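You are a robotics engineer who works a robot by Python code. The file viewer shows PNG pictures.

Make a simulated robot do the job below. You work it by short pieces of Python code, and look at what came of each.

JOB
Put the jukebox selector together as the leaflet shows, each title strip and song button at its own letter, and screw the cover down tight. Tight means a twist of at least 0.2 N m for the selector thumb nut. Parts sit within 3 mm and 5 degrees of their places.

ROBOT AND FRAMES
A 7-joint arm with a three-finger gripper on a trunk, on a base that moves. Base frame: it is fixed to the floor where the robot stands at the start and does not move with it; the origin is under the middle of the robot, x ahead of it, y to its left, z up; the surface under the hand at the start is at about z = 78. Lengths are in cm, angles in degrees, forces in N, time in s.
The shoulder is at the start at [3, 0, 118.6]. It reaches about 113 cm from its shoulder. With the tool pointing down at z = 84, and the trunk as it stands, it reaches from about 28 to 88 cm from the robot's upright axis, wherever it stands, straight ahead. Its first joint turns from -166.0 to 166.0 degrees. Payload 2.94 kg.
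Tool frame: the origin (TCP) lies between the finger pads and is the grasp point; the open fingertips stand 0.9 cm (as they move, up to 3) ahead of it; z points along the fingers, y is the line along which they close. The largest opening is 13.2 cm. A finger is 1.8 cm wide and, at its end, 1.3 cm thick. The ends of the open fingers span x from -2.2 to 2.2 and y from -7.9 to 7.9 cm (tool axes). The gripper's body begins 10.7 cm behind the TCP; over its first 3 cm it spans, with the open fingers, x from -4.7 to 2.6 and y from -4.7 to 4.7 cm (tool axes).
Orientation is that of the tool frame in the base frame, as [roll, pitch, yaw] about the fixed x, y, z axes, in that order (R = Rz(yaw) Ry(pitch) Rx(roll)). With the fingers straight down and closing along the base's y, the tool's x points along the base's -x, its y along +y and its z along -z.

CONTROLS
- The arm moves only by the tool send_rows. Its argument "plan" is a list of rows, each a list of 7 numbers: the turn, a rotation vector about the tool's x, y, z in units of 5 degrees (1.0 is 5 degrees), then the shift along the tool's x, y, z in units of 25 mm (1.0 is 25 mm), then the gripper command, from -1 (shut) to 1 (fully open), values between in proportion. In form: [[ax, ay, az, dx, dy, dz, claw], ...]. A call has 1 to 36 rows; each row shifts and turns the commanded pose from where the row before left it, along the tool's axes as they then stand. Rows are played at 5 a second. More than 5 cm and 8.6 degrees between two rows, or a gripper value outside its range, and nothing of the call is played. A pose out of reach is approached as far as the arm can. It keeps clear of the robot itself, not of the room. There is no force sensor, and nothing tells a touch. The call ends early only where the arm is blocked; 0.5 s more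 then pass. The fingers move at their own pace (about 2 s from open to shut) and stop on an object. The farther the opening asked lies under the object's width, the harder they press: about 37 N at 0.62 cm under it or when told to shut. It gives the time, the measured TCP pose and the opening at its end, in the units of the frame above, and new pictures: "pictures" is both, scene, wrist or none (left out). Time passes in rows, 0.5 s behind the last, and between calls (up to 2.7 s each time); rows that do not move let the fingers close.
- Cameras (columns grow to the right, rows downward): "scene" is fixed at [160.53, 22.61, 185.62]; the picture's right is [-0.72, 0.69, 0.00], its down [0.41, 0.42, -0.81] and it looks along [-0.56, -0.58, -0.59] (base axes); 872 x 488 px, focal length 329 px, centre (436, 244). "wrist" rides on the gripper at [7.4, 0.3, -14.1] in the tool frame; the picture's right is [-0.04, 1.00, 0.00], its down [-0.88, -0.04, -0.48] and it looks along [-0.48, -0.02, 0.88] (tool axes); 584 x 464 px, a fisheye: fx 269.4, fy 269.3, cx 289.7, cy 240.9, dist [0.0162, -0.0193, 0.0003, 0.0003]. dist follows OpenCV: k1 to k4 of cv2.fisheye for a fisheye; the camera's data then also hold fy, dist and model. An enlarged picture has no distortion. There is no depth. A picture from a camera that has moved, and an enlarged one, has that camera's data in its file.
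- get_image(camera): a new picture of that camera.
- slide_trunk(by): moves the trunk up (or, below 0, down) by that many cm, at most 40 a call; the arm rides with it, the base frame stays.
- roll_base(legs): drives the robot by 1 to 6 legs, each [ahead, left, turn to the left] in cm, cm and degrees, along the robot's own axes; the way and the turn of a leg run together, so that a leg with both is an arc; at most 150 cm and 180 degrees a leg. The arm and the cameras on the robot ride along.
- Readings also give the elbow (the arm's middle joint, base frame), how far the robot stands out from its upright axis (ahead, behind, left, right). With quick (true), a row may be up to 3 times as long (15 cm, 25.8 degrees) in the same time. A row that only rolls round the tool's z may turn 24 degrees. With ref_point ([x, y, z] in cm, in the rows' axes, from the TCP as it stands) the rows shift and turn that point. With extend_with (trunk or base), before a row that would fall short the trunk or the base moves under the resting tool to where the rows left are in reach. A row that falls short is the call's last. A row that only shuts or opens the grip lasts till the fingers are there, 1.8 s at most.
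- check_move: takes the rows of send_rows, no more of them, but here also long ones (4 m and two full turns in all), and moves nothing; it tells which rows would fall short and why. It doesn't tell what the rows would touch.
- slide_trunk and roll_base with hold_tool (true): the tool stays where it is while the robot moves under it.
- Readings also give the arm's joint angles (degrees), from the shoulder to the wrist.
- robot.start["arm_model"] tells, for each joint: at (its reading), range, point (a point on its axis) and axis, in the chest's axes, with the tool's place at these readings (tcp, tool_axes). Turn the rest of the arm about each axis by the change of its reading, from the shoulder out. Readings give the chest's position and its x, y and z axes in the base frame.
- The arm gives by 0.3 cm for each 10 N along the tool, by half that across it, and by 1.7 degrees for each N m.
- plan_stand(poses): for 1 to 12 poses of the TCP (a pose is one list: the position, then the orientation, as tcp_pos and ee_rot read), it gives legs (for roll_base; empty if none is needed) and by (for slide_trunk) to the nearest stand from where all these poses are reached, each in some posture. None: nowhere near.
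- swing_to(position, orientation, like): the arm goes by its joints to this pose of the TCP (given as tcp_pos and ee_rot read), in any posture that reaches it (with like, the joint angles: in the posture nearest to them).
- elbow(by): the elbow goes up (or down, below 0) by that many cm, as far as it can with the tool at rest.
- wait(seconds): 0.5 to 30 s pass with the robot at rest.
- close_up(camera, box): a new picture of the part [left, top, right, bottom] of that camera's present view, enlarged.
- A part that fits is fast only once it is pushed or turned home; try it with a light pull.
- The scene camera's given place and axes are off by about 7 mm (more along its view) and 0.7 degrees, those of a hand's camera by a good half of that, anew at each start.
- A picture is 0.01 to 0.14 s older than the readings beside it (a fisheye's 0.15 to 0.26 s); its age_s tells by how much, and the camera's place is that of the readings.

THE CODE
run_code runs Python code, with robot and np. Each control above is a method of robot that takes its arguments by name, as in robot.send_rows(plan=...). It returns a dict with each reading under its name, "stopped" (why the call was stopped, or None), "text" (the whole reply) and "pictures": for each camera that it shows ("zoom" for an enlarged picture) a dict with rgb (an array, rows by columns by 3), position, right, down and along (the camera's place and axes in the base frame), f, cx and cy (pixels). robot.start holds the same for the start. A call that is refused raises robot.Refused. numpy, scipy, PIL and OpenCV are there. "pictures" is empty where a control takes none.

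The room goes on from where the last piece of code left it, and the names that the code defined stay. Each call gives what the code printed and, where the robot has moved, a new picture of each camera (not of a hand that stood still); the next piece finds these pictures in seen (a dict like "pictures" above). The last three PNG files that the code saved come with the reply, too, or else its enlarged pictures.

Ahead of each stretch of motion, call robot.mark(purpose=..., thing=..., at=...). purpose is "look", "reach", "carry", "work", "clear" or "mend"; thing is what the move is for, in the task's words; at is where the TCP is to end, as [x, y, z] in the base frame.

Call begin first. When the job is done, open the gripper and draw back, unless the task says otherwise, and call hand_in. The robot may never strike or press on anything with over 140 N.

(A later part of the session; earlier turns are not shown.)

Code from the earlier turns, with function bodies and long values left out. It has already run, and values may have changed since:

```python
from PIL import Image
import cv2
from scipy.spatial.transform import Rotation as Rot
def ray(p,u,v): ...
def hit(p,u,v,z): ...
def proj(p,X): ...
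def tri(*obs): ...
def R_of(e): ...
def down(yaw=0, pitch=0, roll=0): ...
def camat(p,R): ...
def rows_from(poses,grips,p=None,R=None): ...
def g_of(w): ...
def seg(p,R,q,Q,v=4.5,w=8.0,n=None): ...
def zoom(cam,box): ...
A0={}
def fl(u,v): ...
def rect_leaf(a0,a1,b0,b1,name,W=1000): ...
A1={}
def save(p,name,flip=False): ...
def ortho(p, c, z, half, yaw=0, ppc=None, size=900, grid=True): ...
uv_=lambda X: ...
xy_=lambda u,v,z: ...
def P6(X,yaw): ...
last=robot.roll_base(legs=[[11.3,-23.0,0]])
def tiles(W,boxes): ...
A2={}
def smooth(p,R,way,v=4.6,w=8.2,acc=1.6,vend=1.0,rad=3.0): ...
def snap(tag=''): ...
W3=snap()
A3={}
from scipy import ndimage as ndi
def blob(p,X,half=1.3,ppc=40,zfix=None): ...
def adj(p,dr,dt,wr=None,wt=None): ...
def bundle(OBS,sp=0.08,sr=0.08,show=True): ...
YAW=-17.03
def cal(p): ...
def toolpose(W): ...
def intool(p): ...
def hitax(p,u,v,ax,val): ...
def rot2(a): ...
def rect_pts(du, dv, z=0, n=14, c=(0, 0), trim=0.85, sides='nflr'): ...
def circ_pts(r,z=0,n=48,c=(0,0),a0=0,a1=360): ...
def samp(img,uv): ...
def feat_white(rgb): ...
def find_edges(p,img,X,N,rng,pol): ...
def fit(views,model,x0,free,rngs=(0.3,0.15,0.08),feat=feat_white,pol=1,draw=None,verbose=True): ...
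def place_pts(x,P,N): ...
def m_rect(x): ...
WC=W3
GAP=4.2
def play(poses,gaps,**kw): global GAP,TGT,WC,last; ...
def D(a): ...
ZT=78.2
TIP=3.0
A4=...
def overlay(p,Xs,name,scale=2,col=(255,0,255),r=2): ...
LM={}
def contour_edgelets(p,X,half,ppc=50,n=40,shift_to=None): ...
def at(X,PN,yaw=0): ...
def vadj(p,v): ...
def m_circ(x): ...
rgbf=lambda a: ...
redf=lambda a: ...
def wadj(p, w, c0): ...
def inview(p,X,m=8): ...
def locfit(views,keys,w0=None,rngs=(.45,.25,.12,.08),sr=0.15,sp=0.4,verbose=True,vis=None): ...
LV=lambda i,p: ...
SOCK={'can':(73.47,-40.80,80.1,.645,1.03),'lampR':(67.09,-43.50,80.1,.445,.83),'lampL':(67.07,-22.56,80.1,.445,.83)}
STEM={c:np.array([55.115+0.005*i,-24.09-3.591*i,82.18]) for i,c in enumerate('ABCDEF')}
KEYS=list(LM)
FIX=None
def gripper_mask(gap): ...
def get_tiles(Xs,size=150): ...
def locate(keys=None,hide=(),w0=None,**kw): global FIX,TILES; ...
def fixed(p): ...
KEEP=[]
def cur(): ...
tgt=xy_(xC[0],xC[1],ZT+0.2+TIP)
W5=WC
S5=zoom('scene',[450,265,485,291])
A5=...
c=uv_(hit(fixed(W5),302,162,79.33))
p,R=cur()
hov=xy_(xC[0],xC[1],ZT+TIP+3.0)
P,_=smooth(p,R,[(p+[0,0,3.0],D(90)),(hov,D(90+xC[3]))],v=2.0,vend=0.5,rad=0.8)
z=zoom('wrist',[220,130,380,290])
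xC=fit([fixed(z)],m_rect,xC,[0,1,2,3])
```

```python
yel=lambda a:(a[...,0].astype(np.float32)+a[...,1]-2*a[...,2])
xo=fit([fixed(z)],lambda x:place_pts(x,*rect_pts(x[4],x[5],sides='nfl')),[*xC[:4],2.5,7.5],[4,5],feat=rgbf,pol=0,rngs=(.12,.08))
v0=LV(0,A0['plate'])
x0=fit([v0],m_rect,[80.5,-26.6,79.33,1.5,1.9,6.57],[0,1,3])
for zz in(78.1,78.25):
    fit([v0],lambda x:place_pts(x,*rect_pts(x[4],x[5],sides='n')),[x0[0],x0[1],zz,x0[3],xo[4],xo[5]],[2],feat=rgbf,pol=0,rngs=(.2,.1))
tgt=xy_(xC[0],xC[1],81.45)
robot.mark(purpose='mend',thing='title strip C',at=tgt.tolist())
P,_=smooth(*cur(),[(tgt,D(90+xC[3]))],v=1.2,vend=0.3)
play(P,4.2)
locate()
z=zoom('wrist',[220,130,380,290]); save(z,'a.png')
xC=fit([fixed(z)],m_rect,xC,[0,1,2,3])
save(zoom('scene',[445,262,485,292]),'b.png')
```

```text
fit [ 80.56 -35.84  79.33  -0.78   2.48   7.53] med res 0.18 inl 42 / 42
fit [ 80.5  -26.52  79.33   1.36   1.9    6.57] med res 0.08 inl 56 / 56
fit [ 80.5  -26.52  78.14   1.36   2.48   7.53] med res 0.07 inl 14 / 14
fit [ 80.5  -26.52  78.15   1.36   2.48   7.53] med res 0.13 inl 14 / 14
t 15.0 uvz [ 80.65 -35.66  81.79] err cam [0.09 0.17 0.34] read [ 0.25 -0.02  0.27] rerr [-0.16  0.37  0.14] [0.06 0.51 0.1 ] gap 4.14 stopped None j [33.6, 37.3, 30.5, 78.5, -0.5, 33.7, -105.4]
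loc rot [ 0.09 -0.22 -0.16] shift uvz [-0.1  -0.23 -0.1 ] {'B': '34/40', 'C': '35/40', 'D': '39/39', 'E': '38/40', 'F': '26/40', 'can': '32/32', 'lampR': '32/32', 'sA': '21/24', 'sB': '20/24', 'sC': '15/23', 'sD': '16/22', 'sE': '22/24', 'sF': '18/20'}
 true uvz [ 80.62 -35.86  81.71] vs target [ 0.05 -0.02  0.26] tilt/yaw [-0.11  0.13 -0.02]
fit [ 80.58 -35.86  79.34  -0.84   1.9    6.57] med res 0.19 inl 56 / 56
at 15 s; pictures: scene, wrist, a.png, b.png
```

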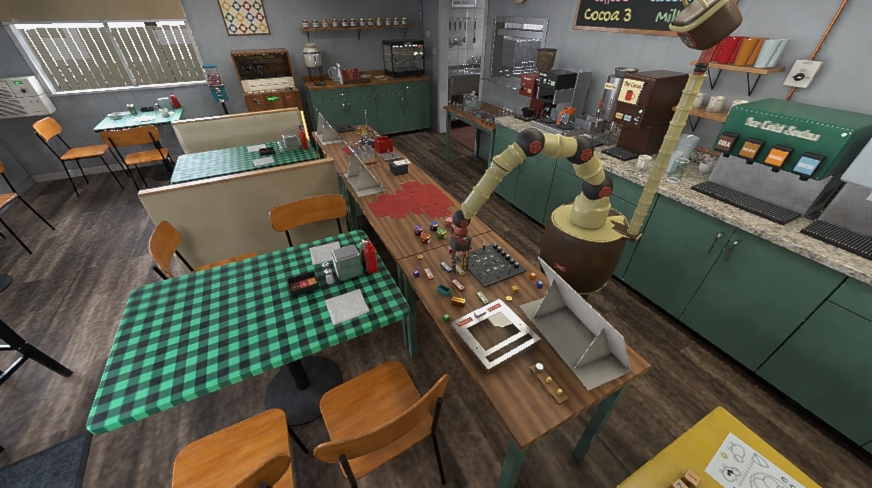

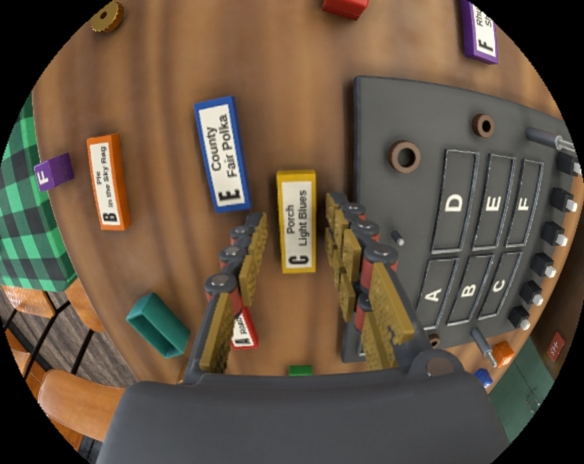

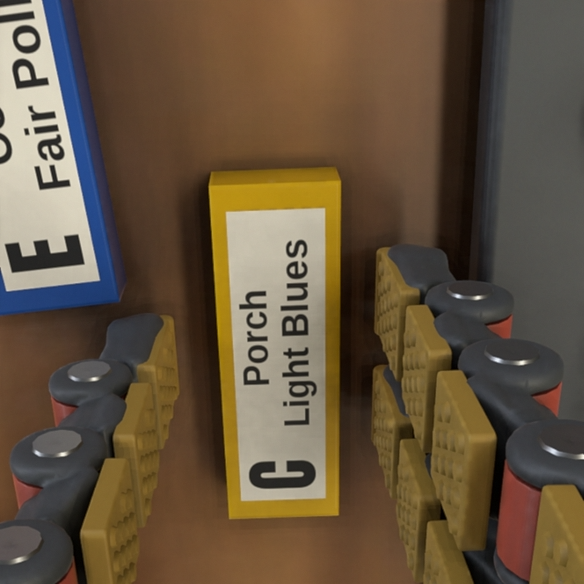

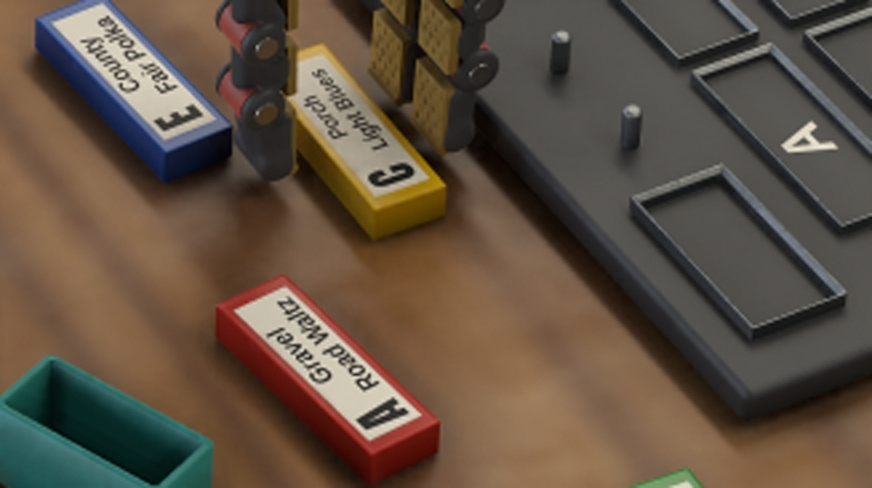

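```python
ZT=78.15
p,R=cur()
q=p+[0,0,-0.28]
play([(q,R),(q,R),(q,R)],[4.2,4.2,2.2])
locate()
z=zoom('wrist',[220,130,380,290]); save(z,'a.png')
xC=fit([fixed(z)],m_rect,xC,[0,1,2,3])
save(zoom('scene',[445,262,485,292]),'b.png')
```

```text
t 17.0 uvz [ 80.71 -35.65  81.39] err cam [ 0.1   0.2  -0.04] read [ 0.27  0.12 -0.06] rerr [0.07 0.48 0.19] [0.13 0.35 0.13] gap 2.51 stopped None j [33.6, 37.8, 30.4, 78.1, -0.4, 33.9, -105.4]
loc rot [-0.04 -0.31 -0.1 ] shift uvz [-0.13 -0.15  0.01] {'A': '22/25', 'B': '37/40', 'C': '33/40', 'D': '40/40', 'E': '40/40', 'F': '33/33', 'can': '32/32', 'lampR': '32/32', 'sA': '16/24', 'sB': '17/22', 'sC': '15/21', 'sD': '18/23', 'sE': '16/24', 'sF': '8/8'}
 true uvz [ 80.68 -35.79  81.41] vs target [ 0.06  0.07 -0.02] tilt/yaw [-0.02  0.18  0.09]
fit [ 80.73 -35.85  79.33  -0.84   1.9    6.57] med res 0.18 inl 56 / 56
at 17 s; pictures: scene, wrist, a.png, b.png
```

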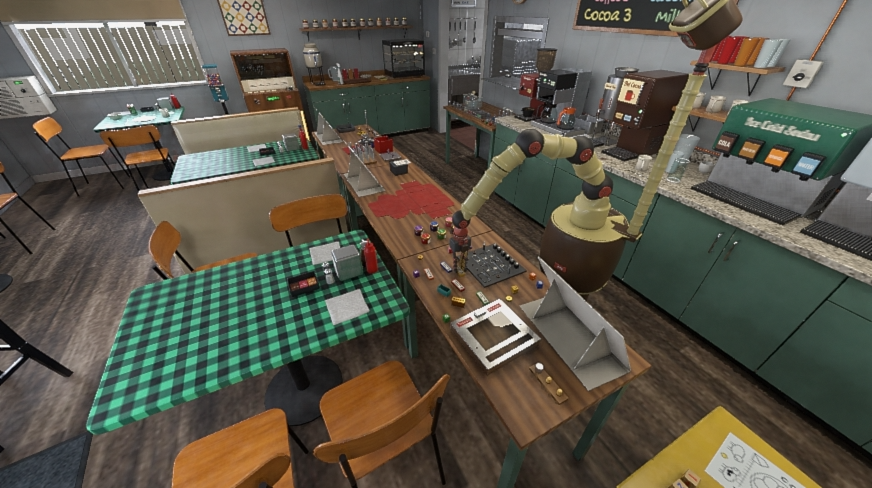

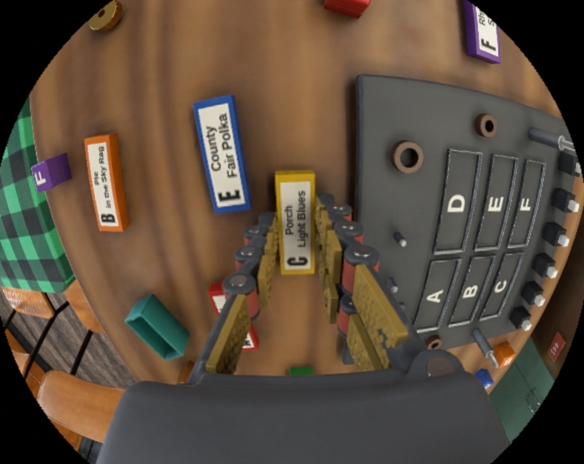

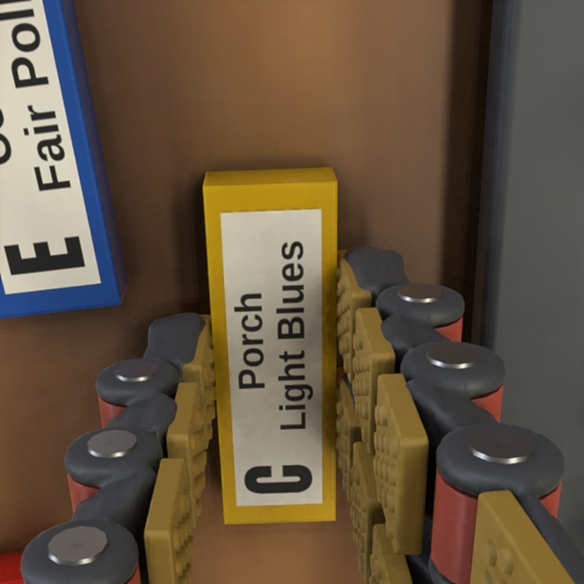

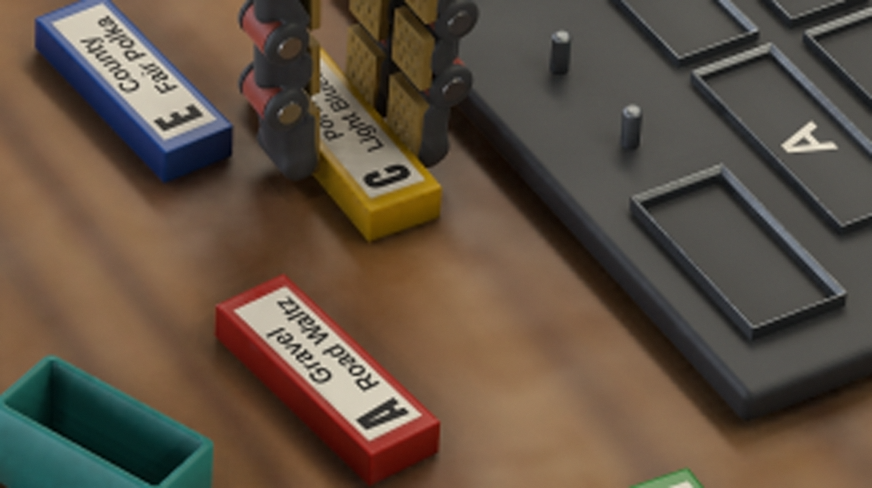

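```python
def held(x):
    # part pose (u,v,z,yaw) -> offset in the tool frame, and yaw relative to the tool
    p,R=cur(); Rp=Rot.from_euler('z',YAW+x[3],degrees=True)
    return R.inv().apply(xy_(*x[:3])-p),R.inv()*Rp
def part_now(H):
    p,R=cur(); X=uv_(p+R.apply(H[0])); e=(R*H[1]).as_euler('xyz',degrees=True)
    return np.array([*X,(e[2]-YAW+180)%360-180])
def tool_for(H,u,v,z,yaw,level=True):
    R=Rot.from_euler('z',YAW+yaw,degrees=True)*H[1].inv()
    if level:
        x=R.apply([-1,0,0]); R=down(np.degrees(np.arctan2(x[1],x[0])))
    return xy_(u,v,z)-R.apply(H[0]),R
H=held(xC); print(H[0])
# pocket centres from the rims' bright crests
def crest(views,c,z=79.84,hu=1.55,hv=4.07):
    for p in views:
        im,f=ortho(p,xy_(c[0],c[1],0),z,(hu+.4,hv+.4),YAW,100); g=im.astype(float).mean(2)
        Hh,Ww=g.shape
        a=ndi.gaussian_filter1d(g[:,int(Ww*.15):int(Ww*.35)].mean(1),1.5); b=ndi.gaussian_filter1d(g[int(Hh*.3):int(Hh*.7)].mean(0),1.5)
        da=np.gradient(a);db=np.gradient(b)
        i0=15+np.argmax(da[15:55]); i1=Hh-55+np.argmin(da[-55:-15]); j0=15+np.argmax(db[15:55]); j1=Ww-55+np.argmin(db[-55:-15])
        print(uv_(f((j0+j1)/2,(i0+i1)/2)),(i1-i0)/100,(j1-j0)/100)
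vs=[LV(0,A0['plate']),LV(2,A2['plate']),LV(3,A3['plate'])]
for c in((68.7,-28.7),(64.5,-28.7),(60.35,-28.7),(68.7,-37.4),(64.5,-37.4),(60.35,-37.4)): crest(vs,c); print()
crest(vs,(73.5,-25.3),hu=1.68,hv=3.28)
q,Q=tool_for(H,60.35,-28.69,79.34+1.19+1.3,0)
robot.mark(purpose='carry',thing='title strip C',at=(q-[0,0,1.2]).tolist())
p,R=cur()
P,_=smooth(p,R,[(p+[0,0,4.6],None),(q+[0,0,2.2],Q),(q,None)],v=4.0,vend=0.5,rad=1.6)
print([uv_(a).round(1).tolist() for a,_ in P])
play(P,2.2)
locate()
z=zoom('wrist',[220,130,380,290]); save(z,'a.png')
print(part_now(H))
x=fit([fixed(z)],m_rect,[*part_now(H),1.9,6.57],[0,1,2,3])
```

```text
[ 0.06 -0.06  2.08]
[ 68.58 -28.65  79.84] 3.07 8.09
[ 68.59 -28.7   79.84] 3.04 8.1
[ 68.75 -28.68  79.84] 3.06 8.07

[ 64.39 -28.66  79.84] 3.03 8.09
[ 64.43 -28.7   79.84] 3.02 8.11
[ 64.6  -28.7   79.84] 3.06 8.07

[ 60.23 -28.68  79.84] 3.06 8.09
[ 60.26 -28.71  79.84] 3.03 8.1
[ 60.44 -28.71  79.84] 3.06 8.09

[ 68.58 -37.4   79.84] 3.06 8.09
[ 68.61 -37.44  79.84] 3.03 8.07
[ 68.77 -37.4   79.84] 3.06 8.07

[ 64.4  -37.34  79.84] 3.04 7.95
[ 64.45 -37.45  79.84] 3.02 8.07
[ 64.6  -37.4   79.84] 3.06 8.08

[ 60.24 -37.42  79.84] 3.04 8.08
[ 60.28 -37.45  79.84] 3.02 8.07
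[ 60.44 -37.42  79.84] 3.06 8.07

[ 73.42 -25.25  79.84] 3.35 6.52
[ 73.41 -25.27  79.84] 3.36 6.53
[ 73.49 -25.17  79.84] 3.36 6.75
[[80.7, -35.8, 83.3], [79.4, -35.3, 86.0], [75.7, -34.0, 86.0], [72.0, -32.7, 86.1], [68.3, -31.5, 86.1], [64.7, -30.2, 86.1], [61.7, -29.1, 86.1], [60.3, -28.6, 84.9], [60.3, -28.6, 83.9]]
t 19.3 uvz [ 60.28 -28.49  83.9 ] err cam [-0.01  0.14 -0.01] read [ 0.07 -0.14  0.18] rerr [-0.19  0.14 -0.32] [-0.07  0.12 -0.31] gap 2.51 stopped None j [32.3, 12.5, 42.8, 109.2, -0.8, 15.3, -104.2]
loc rot [ 0.11 -0.    0.01] shift uvz [-0.04 -0.16  0.16] {'A': '40/40', 'B': '34/34', 'C': '6/17', 'D': '40/40', 'E': '40/40', 'F': '40/40', 'can': '32/32', 'lampR': '32/32', 'sC': '24/24', 'sD': '20/24', 'sE': '23/23', 'sF': '20/20'}
 true uvz [ 60.23 -28.62  84.07] vs target [-0.06  0.01  0.16] tilt/yaw [-0.12  0.11 -0.31]
[ 60.29 -28.69  81.99  -0.31]
fit [ 60.29 -28.69  81.99  -0.31   1.9    6.57] med res 0.17 inl 56 / 56
at 19 s; pictures: scene, wrist, a.png
```

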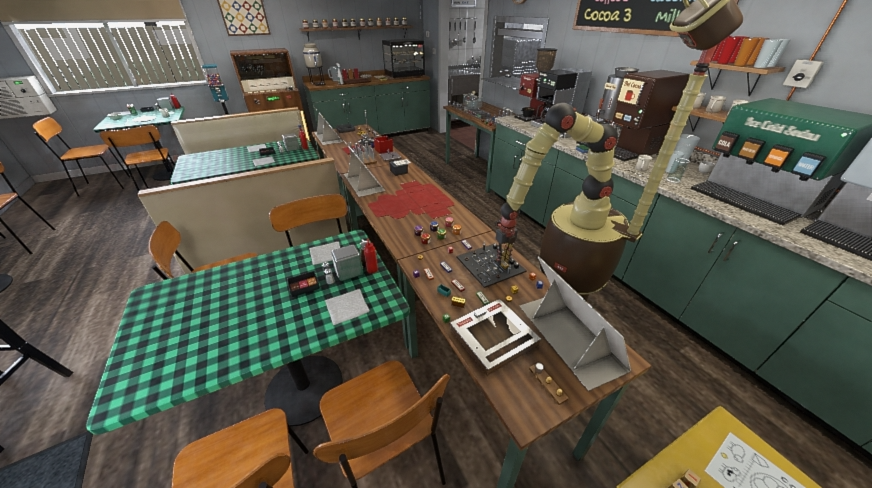

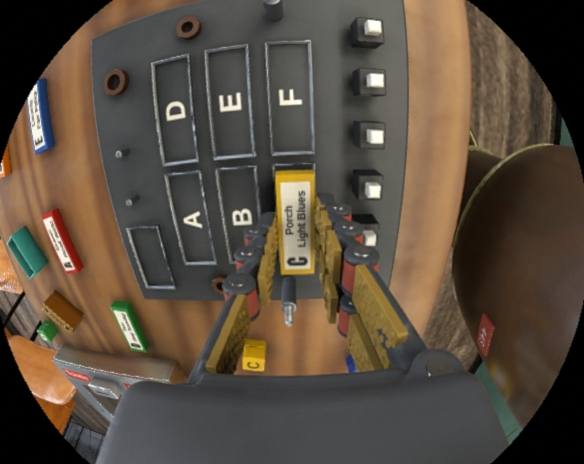

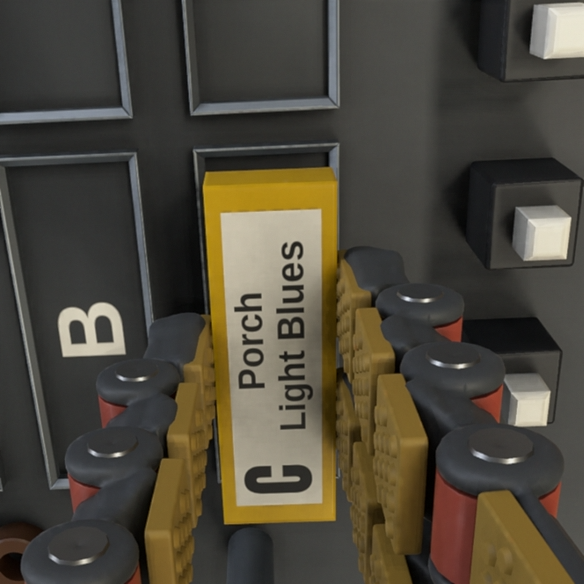

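```python
ZP=79.34
POCK={'A':(68.68,-28.69),'B':(64.50,-28.69),'C':(60.32,-28.69),'D':(68.68,-37.42),'E':(64.50,-37.42),'F':(60.32,-37.42)}
zz=fixed(zoom('wrist',[190,30,340,180])); crest([zz],POCK['F'],79.7); crest([zz],POCK['E'],79.7)
q,Q=tool_for(H,*POCK['C'],ZP+1.19+0.1,0)
P,_=smooth(*cur(),[(q,Q)],v=0.8,vend=0.2)
play(P,2.2)
locate(hide='C')
z=zoom('wrist',[220,130,380,290]); save(z,'a.png')
x=fit([fixed(z)],m_rect,[*part_now(H),1.9,6.57],[0,1,2,3])
```

```text
[ 60.31 -37.43  79.7 ] 3.02 8.08
[ 64.5  -37.43  79.7 ] 3.02 8.09
t 20.2 uvz [ 60.32 -28.49  82.81] err cam [0.06 0.14 0.1 ] read [ 0.07 -0.02  0.15] rerr [0.07 0.12 0.27] [0.12 0.07 0.19] gap 2.51 stopped None j [32.3, 14.2, 43.4, 108.0, 0.3, 14.4, -105.7]
loc rot [ 0.01 -0.19 -0.11] shift uvz [-0.03 -0.25  0.17] {'A': '40/40', 'B': '29/29', 'D': '40/40', 'E': '40/40', 'F': '40/40', 'can': '32/32', 'lampR': '32/32', 'sC': '24/24', 'sD': '21/23', 'sE': '24/24', 'sF': '18/18'}
 true uvz [ 60.34 -28.72  82.99] vs target [ 0.09 -0.09  0.27] tilt/yaw [ 0.1  -0.04  0.16]
fit [ 60.41 -28.78  80.92   0.16   1.9    6.57] med res 0.23 inl 56 / 56
at 20 s; pictures: scene, wrist, a.png
```

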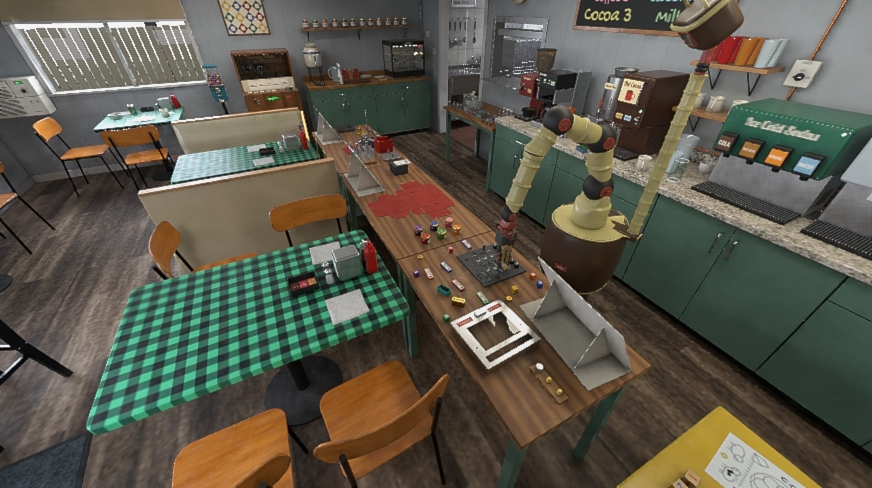

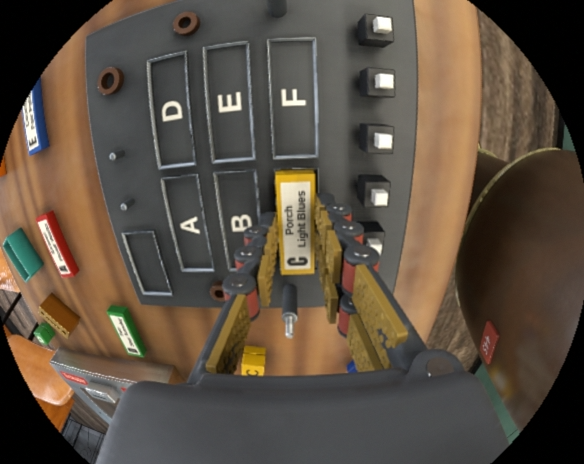

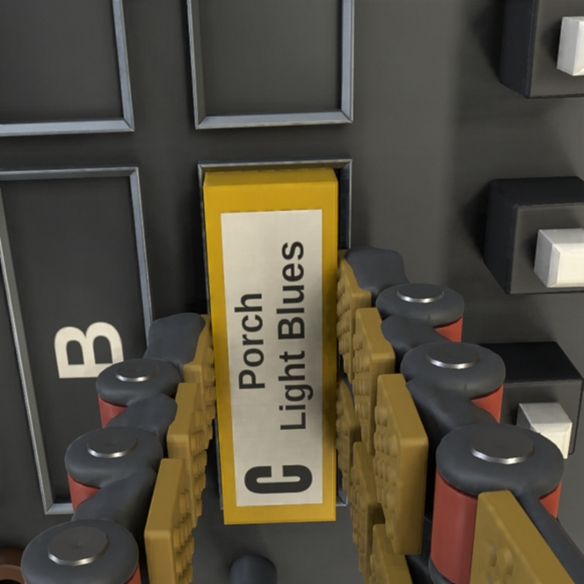

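```python
r=robot.get_image(camera='wrist'); print({k:v for k,v in r.items() if k!='pictures'})
print(WC['position'],r['pictures']['wrist']['position'],seen['wrist']['position'])
WC=r['pictures']['wrist']
locate(hide='C')
```

```text
{'stopped': None, 'text': 'taken', 'taken': ''}
[ 46.86 -52.18  96.93] [ 46.86 -52.18  96.93] [ 46.86 -52.18  96.93]
loc rot [ 0.01 -0.18 -0.11] shift uvz [-0.03 -0.25  0.17] {'A': '40/40', 'B': '29/29', 'D': '40/40', 'E': '40/40', 'F': '40/40', 'can': '32/32', 'lampR': '32/32', 'sC': '23/23', 'sD': '21/23', 'sE': '24/24', 'sF': '19/19'}
 true uvz [ 60.35 -28.72  82.99] vs target [ 0.09 -0.09  0.27] tilt/yaw [ 0.1  -0.03  0.16]
at 20 s; pictures: 118_zoom.png, 119_zoom.png, 120_zoom.png
```

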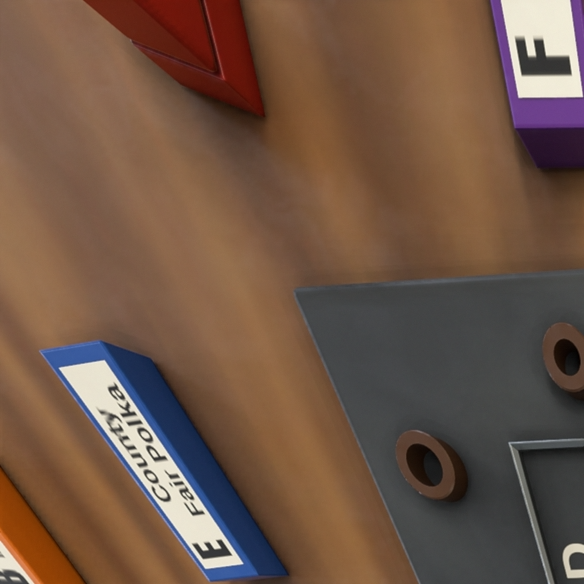

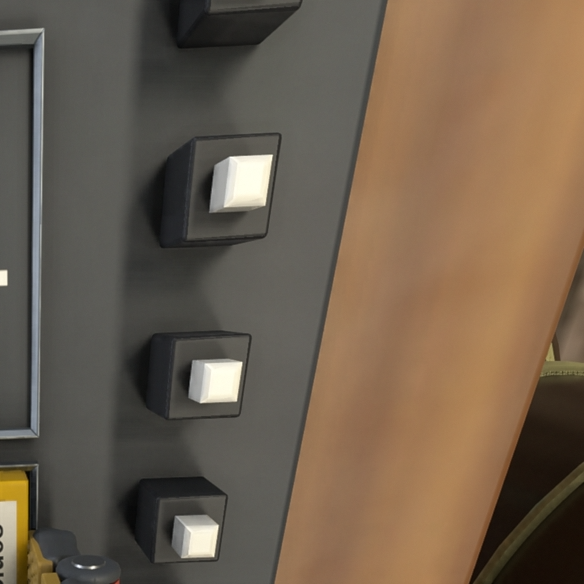

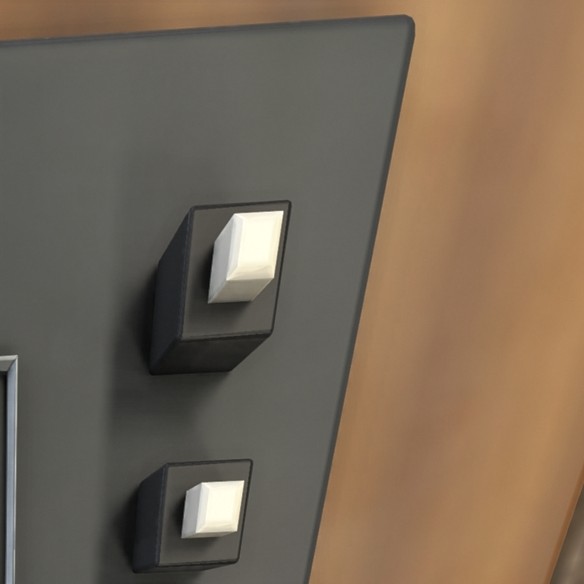

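```python
q,Q=tool_for(H,*POCK['C'],ZP+1.19+0.1,0)
play([(q,Q),(q,Q)],2.2)
locate(hide='C')
z=zoom('wrist',[220,130,380,290]); save(z,'a.png')
x=fit([fixed(z)],m_rect,[*part_now(H),1.9,6.57],[0,1,2,3])
```

```text
t 20.6 uvz [ 60.37 -28.5   82.76] err cam [0.11 0.13 0.04] read [ 0.05 -0.    0.14] rerr [-0.21 -0.08  0.23] [-0.22 -0.04  0.19] gap 2.51 stopped None j [32.2, 14.1, 43.5, 108.2, -0.4, 14.0, -105.0]
loc rot [ 0.3   0.06 -0.05] shift uvz [-0.05 -0.18 -0.04] {'A': '40/40', 'B': '26/26', 'D': '40/40', 'E': '40/40', 'F': '40/40', 'can': '32/32', 'lampR': '32/32', 'sC': '23/24', 'sD': '17/21', 'sE': '23/23', 'sF': '18/18'}
 true uvz [ 60.29 -28.61  82.75] vs target [0.03 0.02 0.04] tilt/yaw [0.08 0.01 0.18]
fit [ 60.35 -28.67  80.68   0.13   1.9    6.57] med res 0.19 inl 56 / 56
at 21 s; pictures: scene, wrist, a.png
```

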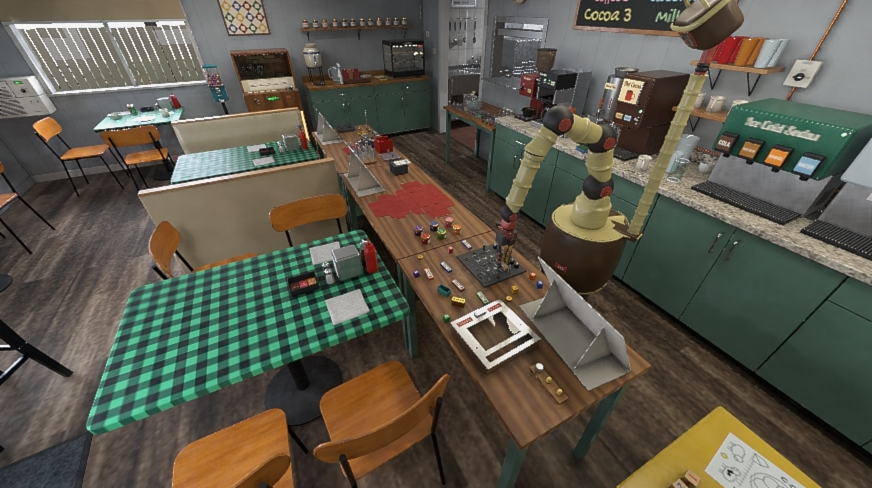

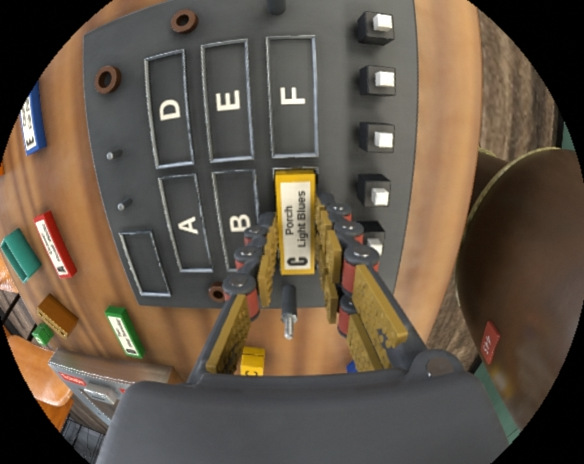

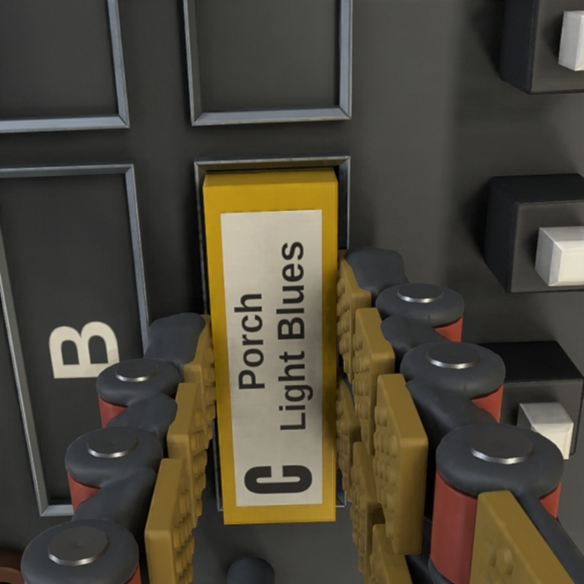

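```python
ST={}
def strip_from(views,X,yaws=(-10,-5,0,5,10)):
    p=views[0]; im,f=ortho(p,X[:2],79.33,5.2,YAW,30)
    g=im.astype(float).min(2); m=ndi.binary_fill_holes(ndi.binary_closing(g>0.62*np.percentile(g,97),iterations=2))
    lab,n=ndi.label(m); i=lab[m.shape[0]//2,m.shape[1]//2]
    (cx,cy),(a,b),ang=cv2.minAreaRect(np.argwhere(lab==i)[:,::-1].astype(np.float32))
    if a<b: ang+=90
    ang=(ang+90)%180-90
    return fit(views,m_rect,[*uv_(f(cx,cy)),-ang,1.9,6.57],[0,1,3],rngs=(.25,.15,.08))
for k,views,X in [('B',[LV(3,A3['far'])],hit(LV(3,W3),143,70,79.33)),('E',[LV(3,A3['far'])],hit(LV(3,W3),240,40,79.33)),('A',[LV(2,A2['far'])],xy_(85.7,-27.1,79.33)),('D',[LV(2,A2['cover'])],hit(LV(2,A2['cover']),120,137,79.33)),('F',[LV(2,A2['right'])],hit(LV(2,A2['right']),358,232,79.33))]:
    ST[k]=strip_from(views,X)
def look_top(views,c,z,half,name,size=900):
    ims=[ortho(p,xy_(c[0],c[1],0),z,half,YAW,size=size)[0] for p in views]
    Image.fromarray(np.hstack(ims)).save(name)
look_top([LV(3,W3)],(82,-33),79.33,28,'a.png',1120)
```

```text
fit [ 95.1  -40.3   79.33  -6.1    1.9    6.57] med res 0.1 inl 56 / 56
fit [ 85.23 -41.07  79.33   3.92   1.9    6.57] med res 0.1 inl 56 / 56
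fit [ 86.36 -26.95  79.33   6.27   1.9    6.57] med res 0.11 inl 56 / 56
fit [ 80.94 -14.81  79.33  -3.06   1.9    6.57] med res 0.15 inl 56 / 56
fit [ 66.17 -52.41  79.33  -2.     1.9    6.57] med res 0.15 inl 56 / 56
at 21 s; pictures: a.png
```

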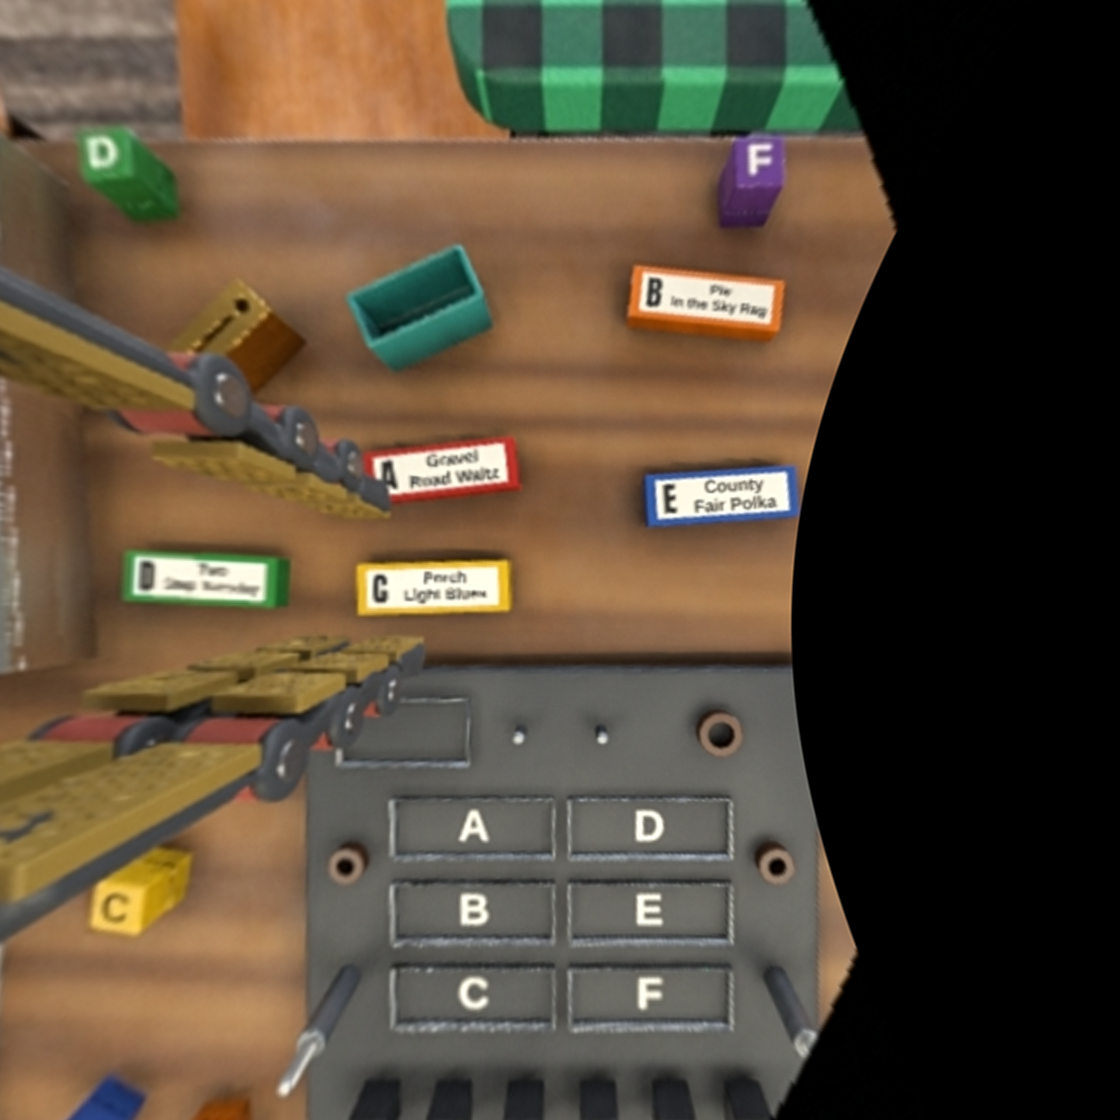

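```python
pF=LV(3,A3['far'])
save(A3['far'],'a.png')
look_top([LV(3,A3['far']),LV(0,A0['far']),LV(2,A2['right'])],(100,-42),80.75,4,'b.png',500)
look_top([LV(0,A0['left']),LV(2,A2['left']),LV(1,A1['left'])],(53,-14),80.75,4,'c.png',500)
```

```text
at 21 s; pictures: a.png, b.png, c.png
```

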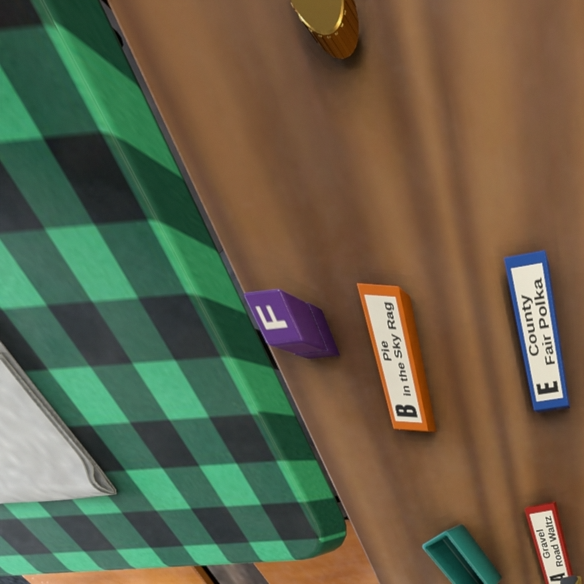

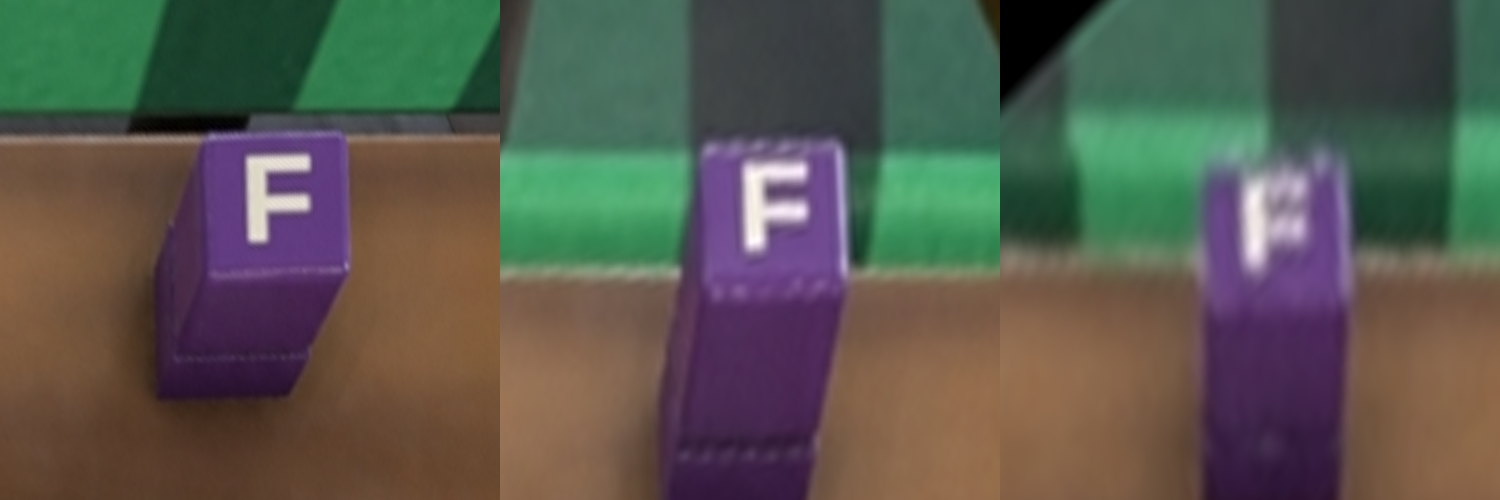

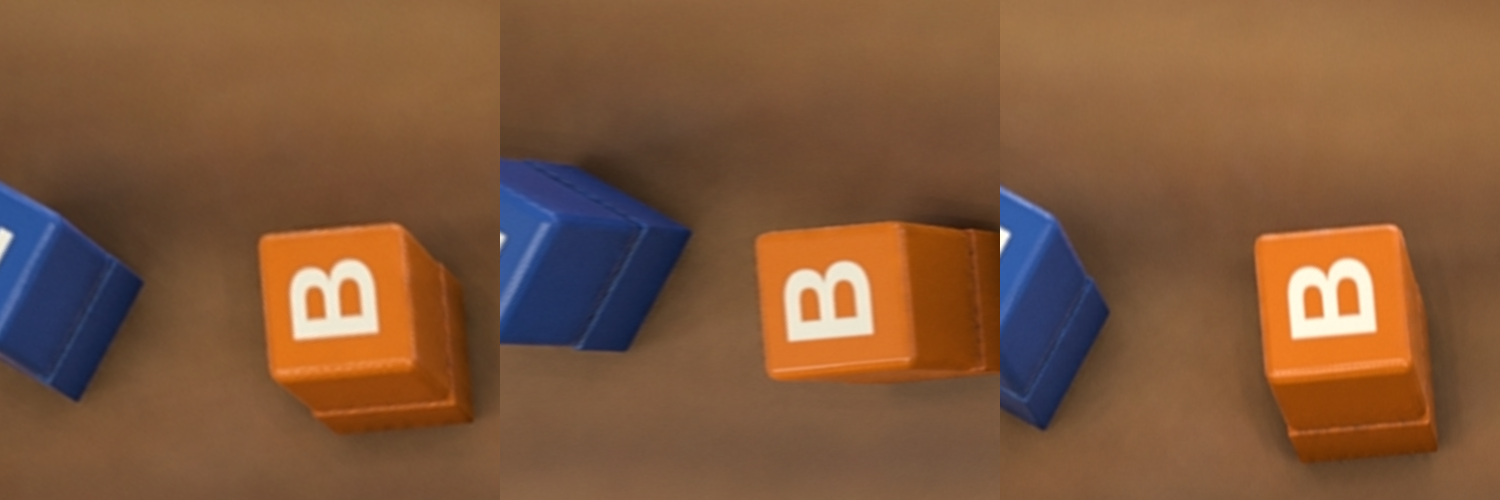

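```python
def gaps_for(ks,pts):
    return np.interp(ks,[a for a,_ in pts],[b for _,b in pts]).tolist()
def release(gap,up,thing):
    p,R=cur()
    robot.mark(purpose='clear',thing=thing,at=(p+[0,0,up]).tolist())
    global last,WC,TGT
    last=robot.send_rows(plan=[[0,0,0,0,0,0,g_of(gap)]])
def reach(thing,tgt,Q,gap0,gap1,zt,over=3.5,via=(),hold=True,v=4.6):
    p,R=cur()
    robot.mark(purpose='reach',thing=thing,at=tgt.tolist())
    way=[(np.r_[p[:2],zt],None),*via,(np.r_[tgt[:2],max(zt,tgt[2]+over)],Q),(tgt,None)]
    P,ks=smooth(p,R,way,v=v,vend=0.5,rad=1.6)
    G=gaps_for(ks,[(0.9,gap0),(1.05,gap1)])
    if hold: P=P+[P[-1]];G=G+[G[-1]]
    rows=rows_from(P,[g_of(g) for g in G])
    play(P,G)
def show_hand(name='a.png',box=(220,130,380,290)):
    z=zoom('wrist',box); save(z,name); return z
release(3.1,4,'title strip C')
KEYS.remove('C')
x=ST['B']; tgt=xy_(x[0],x[1],81.45)
reach('title strip B',tgt,D(90+x[3]),3.1,3.8,86.5)
locate()
z=show_hand()
x=fit([fixed(z)],m_rect,x,[0,1,2,3]); print(held(x)[0])
save(zoom('scene',[455,240,535,292]),'b.png')
```

```text
t 24.3 uvz [ 95.24 -40.01  81.04] err cam [ 0.13  0.29 -0.41] read [ 0.32  0.06 -0.28] rerr [-0.05  0.17  0.11] [-0.01  0.22  0.03] gap 3.85 stopped None j [33.8, 60.1, 17.6, 50.2, -0.1, 51.9, -100.5]
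loc rot [-0.12 -0.01 -0.03] shift uvz [-0.27  0.06 -0.04] {'A': '14/17', 'B': '13/27', 'D': '17/23', 'E': '23/26', 'can': '5/12', 'lampR': '5/12', 'lampL': '6/14'}
 true uvz [ 94.98 -39.98  80.99] vs target [-0.12  0.32 -0.46] tilt/yaw [-0.21  0.11  0.08]
fit [ 94.98 -40.    78.97  -5.97   1.9    6.57] med res 0.18 inl 56 / 56
[ 0.01 -0.    2.01]
at 24 s; pictures: scene, wrist, a.png, b.png
```

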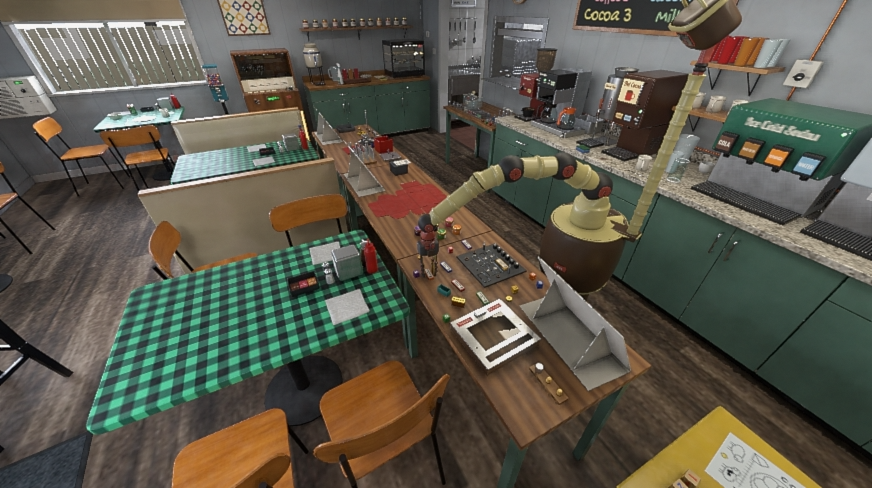

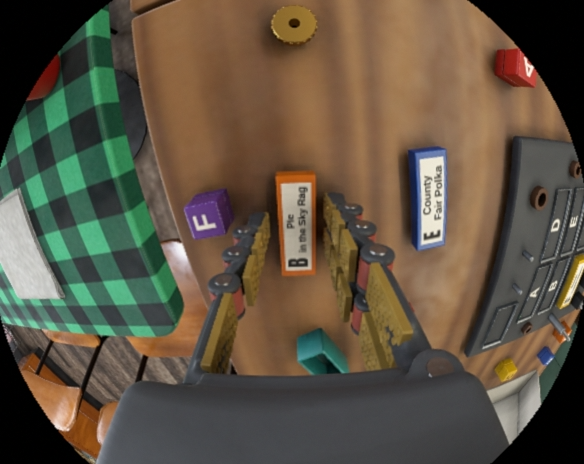

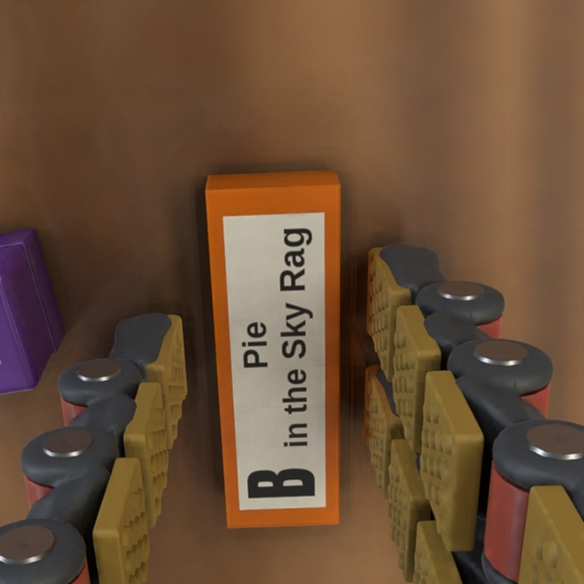

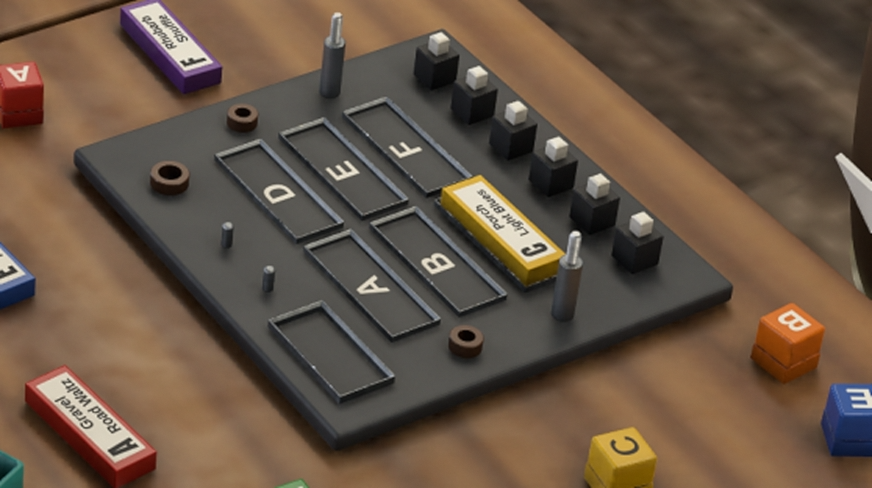

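```python
def fix_by(zv,known,model=m_rect,free=(0,1,2,3),**kw):
    # shift the hand's pose so that a part seen in zv stands at its known place
    global FIX
    FIX=None
    x=fit([cal(zv)],model,known,list(free),**kw)
    d=xy_(*known[:3])-xy_(*x[:3]); FIX=(id(WC),np.r_[0,0,0,d],cal(WC)['position'])
    x[:3]=known[:3]; print(' shift',uv_(d),'tool',uv_(cur()[0]),'part in tool',held(x)[0])
    return x
def grip_carry(thing,H,gclose,dest,zt,pre=None,gap_now=None,hover=1.3,via=(),v=4.3,over=2.0):
    """pre: small last step (pos,Rot) before closing. dest=(u,v,z,yaw) of the part when seated."""
    global last
    p,R=cur(); rows=[]
    if pre is not None:
        rows=rows_from([pre,pre],[g_of(GAP)]*2); p,R=pre
    rows.append([0,0,0,0,0,0,g_of(gclose)])
    last=robot.send_rows(plan=rows); print('gap after closing',last['finger_gap'])
    q,Q=tool_for(H,*dest)
    robot.mark(purpose='carry',thing=thing,at=q.tolist())
    q=q+[0,0,hover]
    P,ks=smooth(p,R,[(np.r_[p[:2],zt],None),*via,(np.r_[q[:2],max(zt,q[2]+over)],Q),(q,None)],v=v,vend=0.5,rad=1.6)
    return p,R,P
def play_from(p,R,P,gaps,**kw):
    global last,WC,GAP,TGT
    if np.isscalar(gaps): gaps=[gaps]*len(P)
    rows=rows_from(P,[g_of(g) for g in gaps],p,R); assert len(rows)<=36
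    last=robot.send_rows(plan=rows,pictures='wrist',**kw)
    WC=last['pictures']['wrist']; GAP=gaps[-1]; TGT=P[-1]
    p,R=cur()
    print('t',last['clock'],'uvz',uv_(p),'err cam',uv_(p-TGT[0]),'rerr',(R*TGT[1].inv()).as_rotvec(degrees=True),'gap',last['finger_gap'],'stopped',last['stopped'],'j',last['joint angles'])
x=fix_by(z,ST['B'],rngs=(.45,.2,.1))
H=held(x)
p,R,P=grip_carry('title strip B',H,2.2,(*POCK['B'],ZP+1.19,0),86.5,hover=1.6)
play_from(p,R,P,2.2)
locate(hide='B')
z=show_hand()
x=fit([fixed(z)],m_rect,[*part_now(H),1.9,6.57],[0,1,2,3]); H=held(x); print(H[0])
```

```text
fit [ 95.23 -40.03  79.05  -5.92   1.9    6.57] med res 0.19 inl 56 / 56
 shift [-0.13 -0.27  0.28] tool [ 95.11 -40.28  81.33] part in tool [ 0.02 -0.    2.  ]
gap after closing 2.53
t 28.3 uvz [ 64.59 -28.21  83.75] err cam [ 0.1   0.46 -0.38] rerr [ 0.08 -0.23 -0.1 ] gap 2.53 stopped None j [30.9, 16.4, 42.3, 102.8, 0.9, 18.2, -104.3]
loc rot [-0.07 -0.06 -0.09] shift uvz [-0.02 -0.28  0.41] {'A': '29/34', 'D': '40/40', 'E': '40/40', 'F': '40/40', 'can': '32/32', 'lampR': '32/32', 'sA': '13/13', 'sB': '23/23', 'sC': '22/23', 'sD': '24/24', 'sE': '24/24', 'sF': '22/22'}
 true uvz [ 64.6  -28.5   84.15] vs target [0.11 0.17 0.02] tilt/yaw [ 0.09 -0.28 -0.19]
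fit [ 64.68 -28.51  82.59  -0.39   1.9    6.57] med res 0.25 inl 56 / 56
[ 0.01 -0.07  1.56]
at 28 s; pictures: scene, wrist, a.png
```

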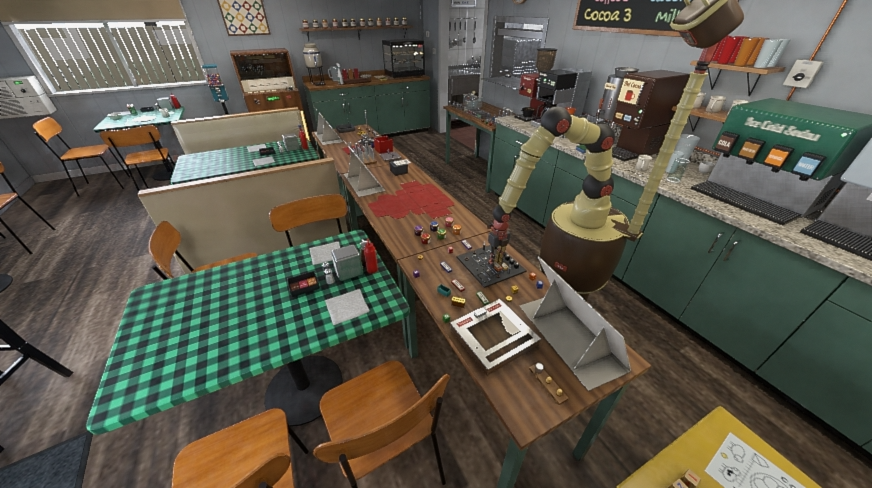

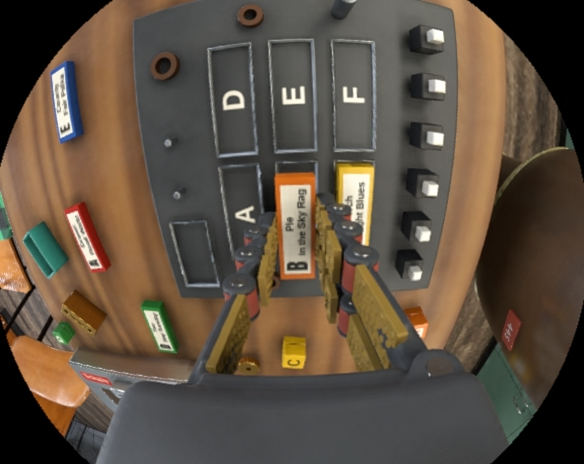

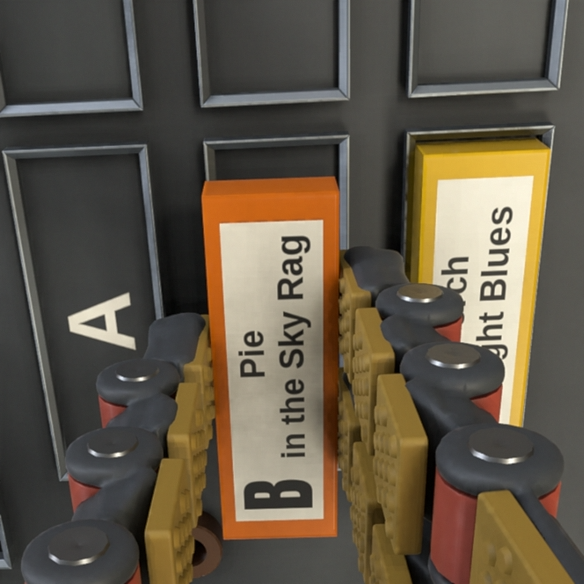

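```python
def lower(H,dest,tcpz=None,gap=None,v=0.8,comp=0.0,hold=1):
    q,Q=tool_for(H,*dest)
    if tcpz is not None: q[2]=tcpz
    q[2]-=comp
    P,_=smooth(*cur(),[(q,Q)],v=v,vend=0.2)
    play(P+[P[-1]]*hold,GAP if gap is None else gap)
lower(H,(*POCK['B'],ZP+1.19,0),82.7)
locate(hide='B')
z=show_hand()
x=fit([fixed(z)],m_rect,[*part_now(H),1.9,6.57],[0,1,2,3]); H=held(x); print(H[0])
```

```text
t 29.3 uvz [ 64.38 -28.42  82.6 ] err cam [-0.05  0.26 -0.1 ] read [ 0.27 -0.03  0.11] rerr [0.   0.12 0.06] [-0.07  0.12  0.09] gap 2.53 stopped None j [30.9, 17.9, 42.7, 101.8, 0.0, 17.6, -104.0]
loc rot [-0.13 -0.13 -0.35] shift uvz [-0.06 -0.19  0.03] {'A': '28/32', 'D': '38/40', 'E': '40/40', 'F': '40/40', 'can': '32/32', 'lampR': '32/32', 'sB': '22/22', 'sC': '23/24', 'sD': '15/18', 'sE': '21/21', 'sF': '18/18'}
 true uvz [ 64.41 -28.63  82.62] vs target [-0.02  0.05 -0.08] tilt/yaw [-0.12 -0.04 -0.29]
fit [ 64.48 -28.63  81.03  -0.34   1.9    6.57] med res 0.25 inl 56 / 56
[ 0.   -0.07  1.59]
at 29 s; pictures: scene, wrist, a.png
```

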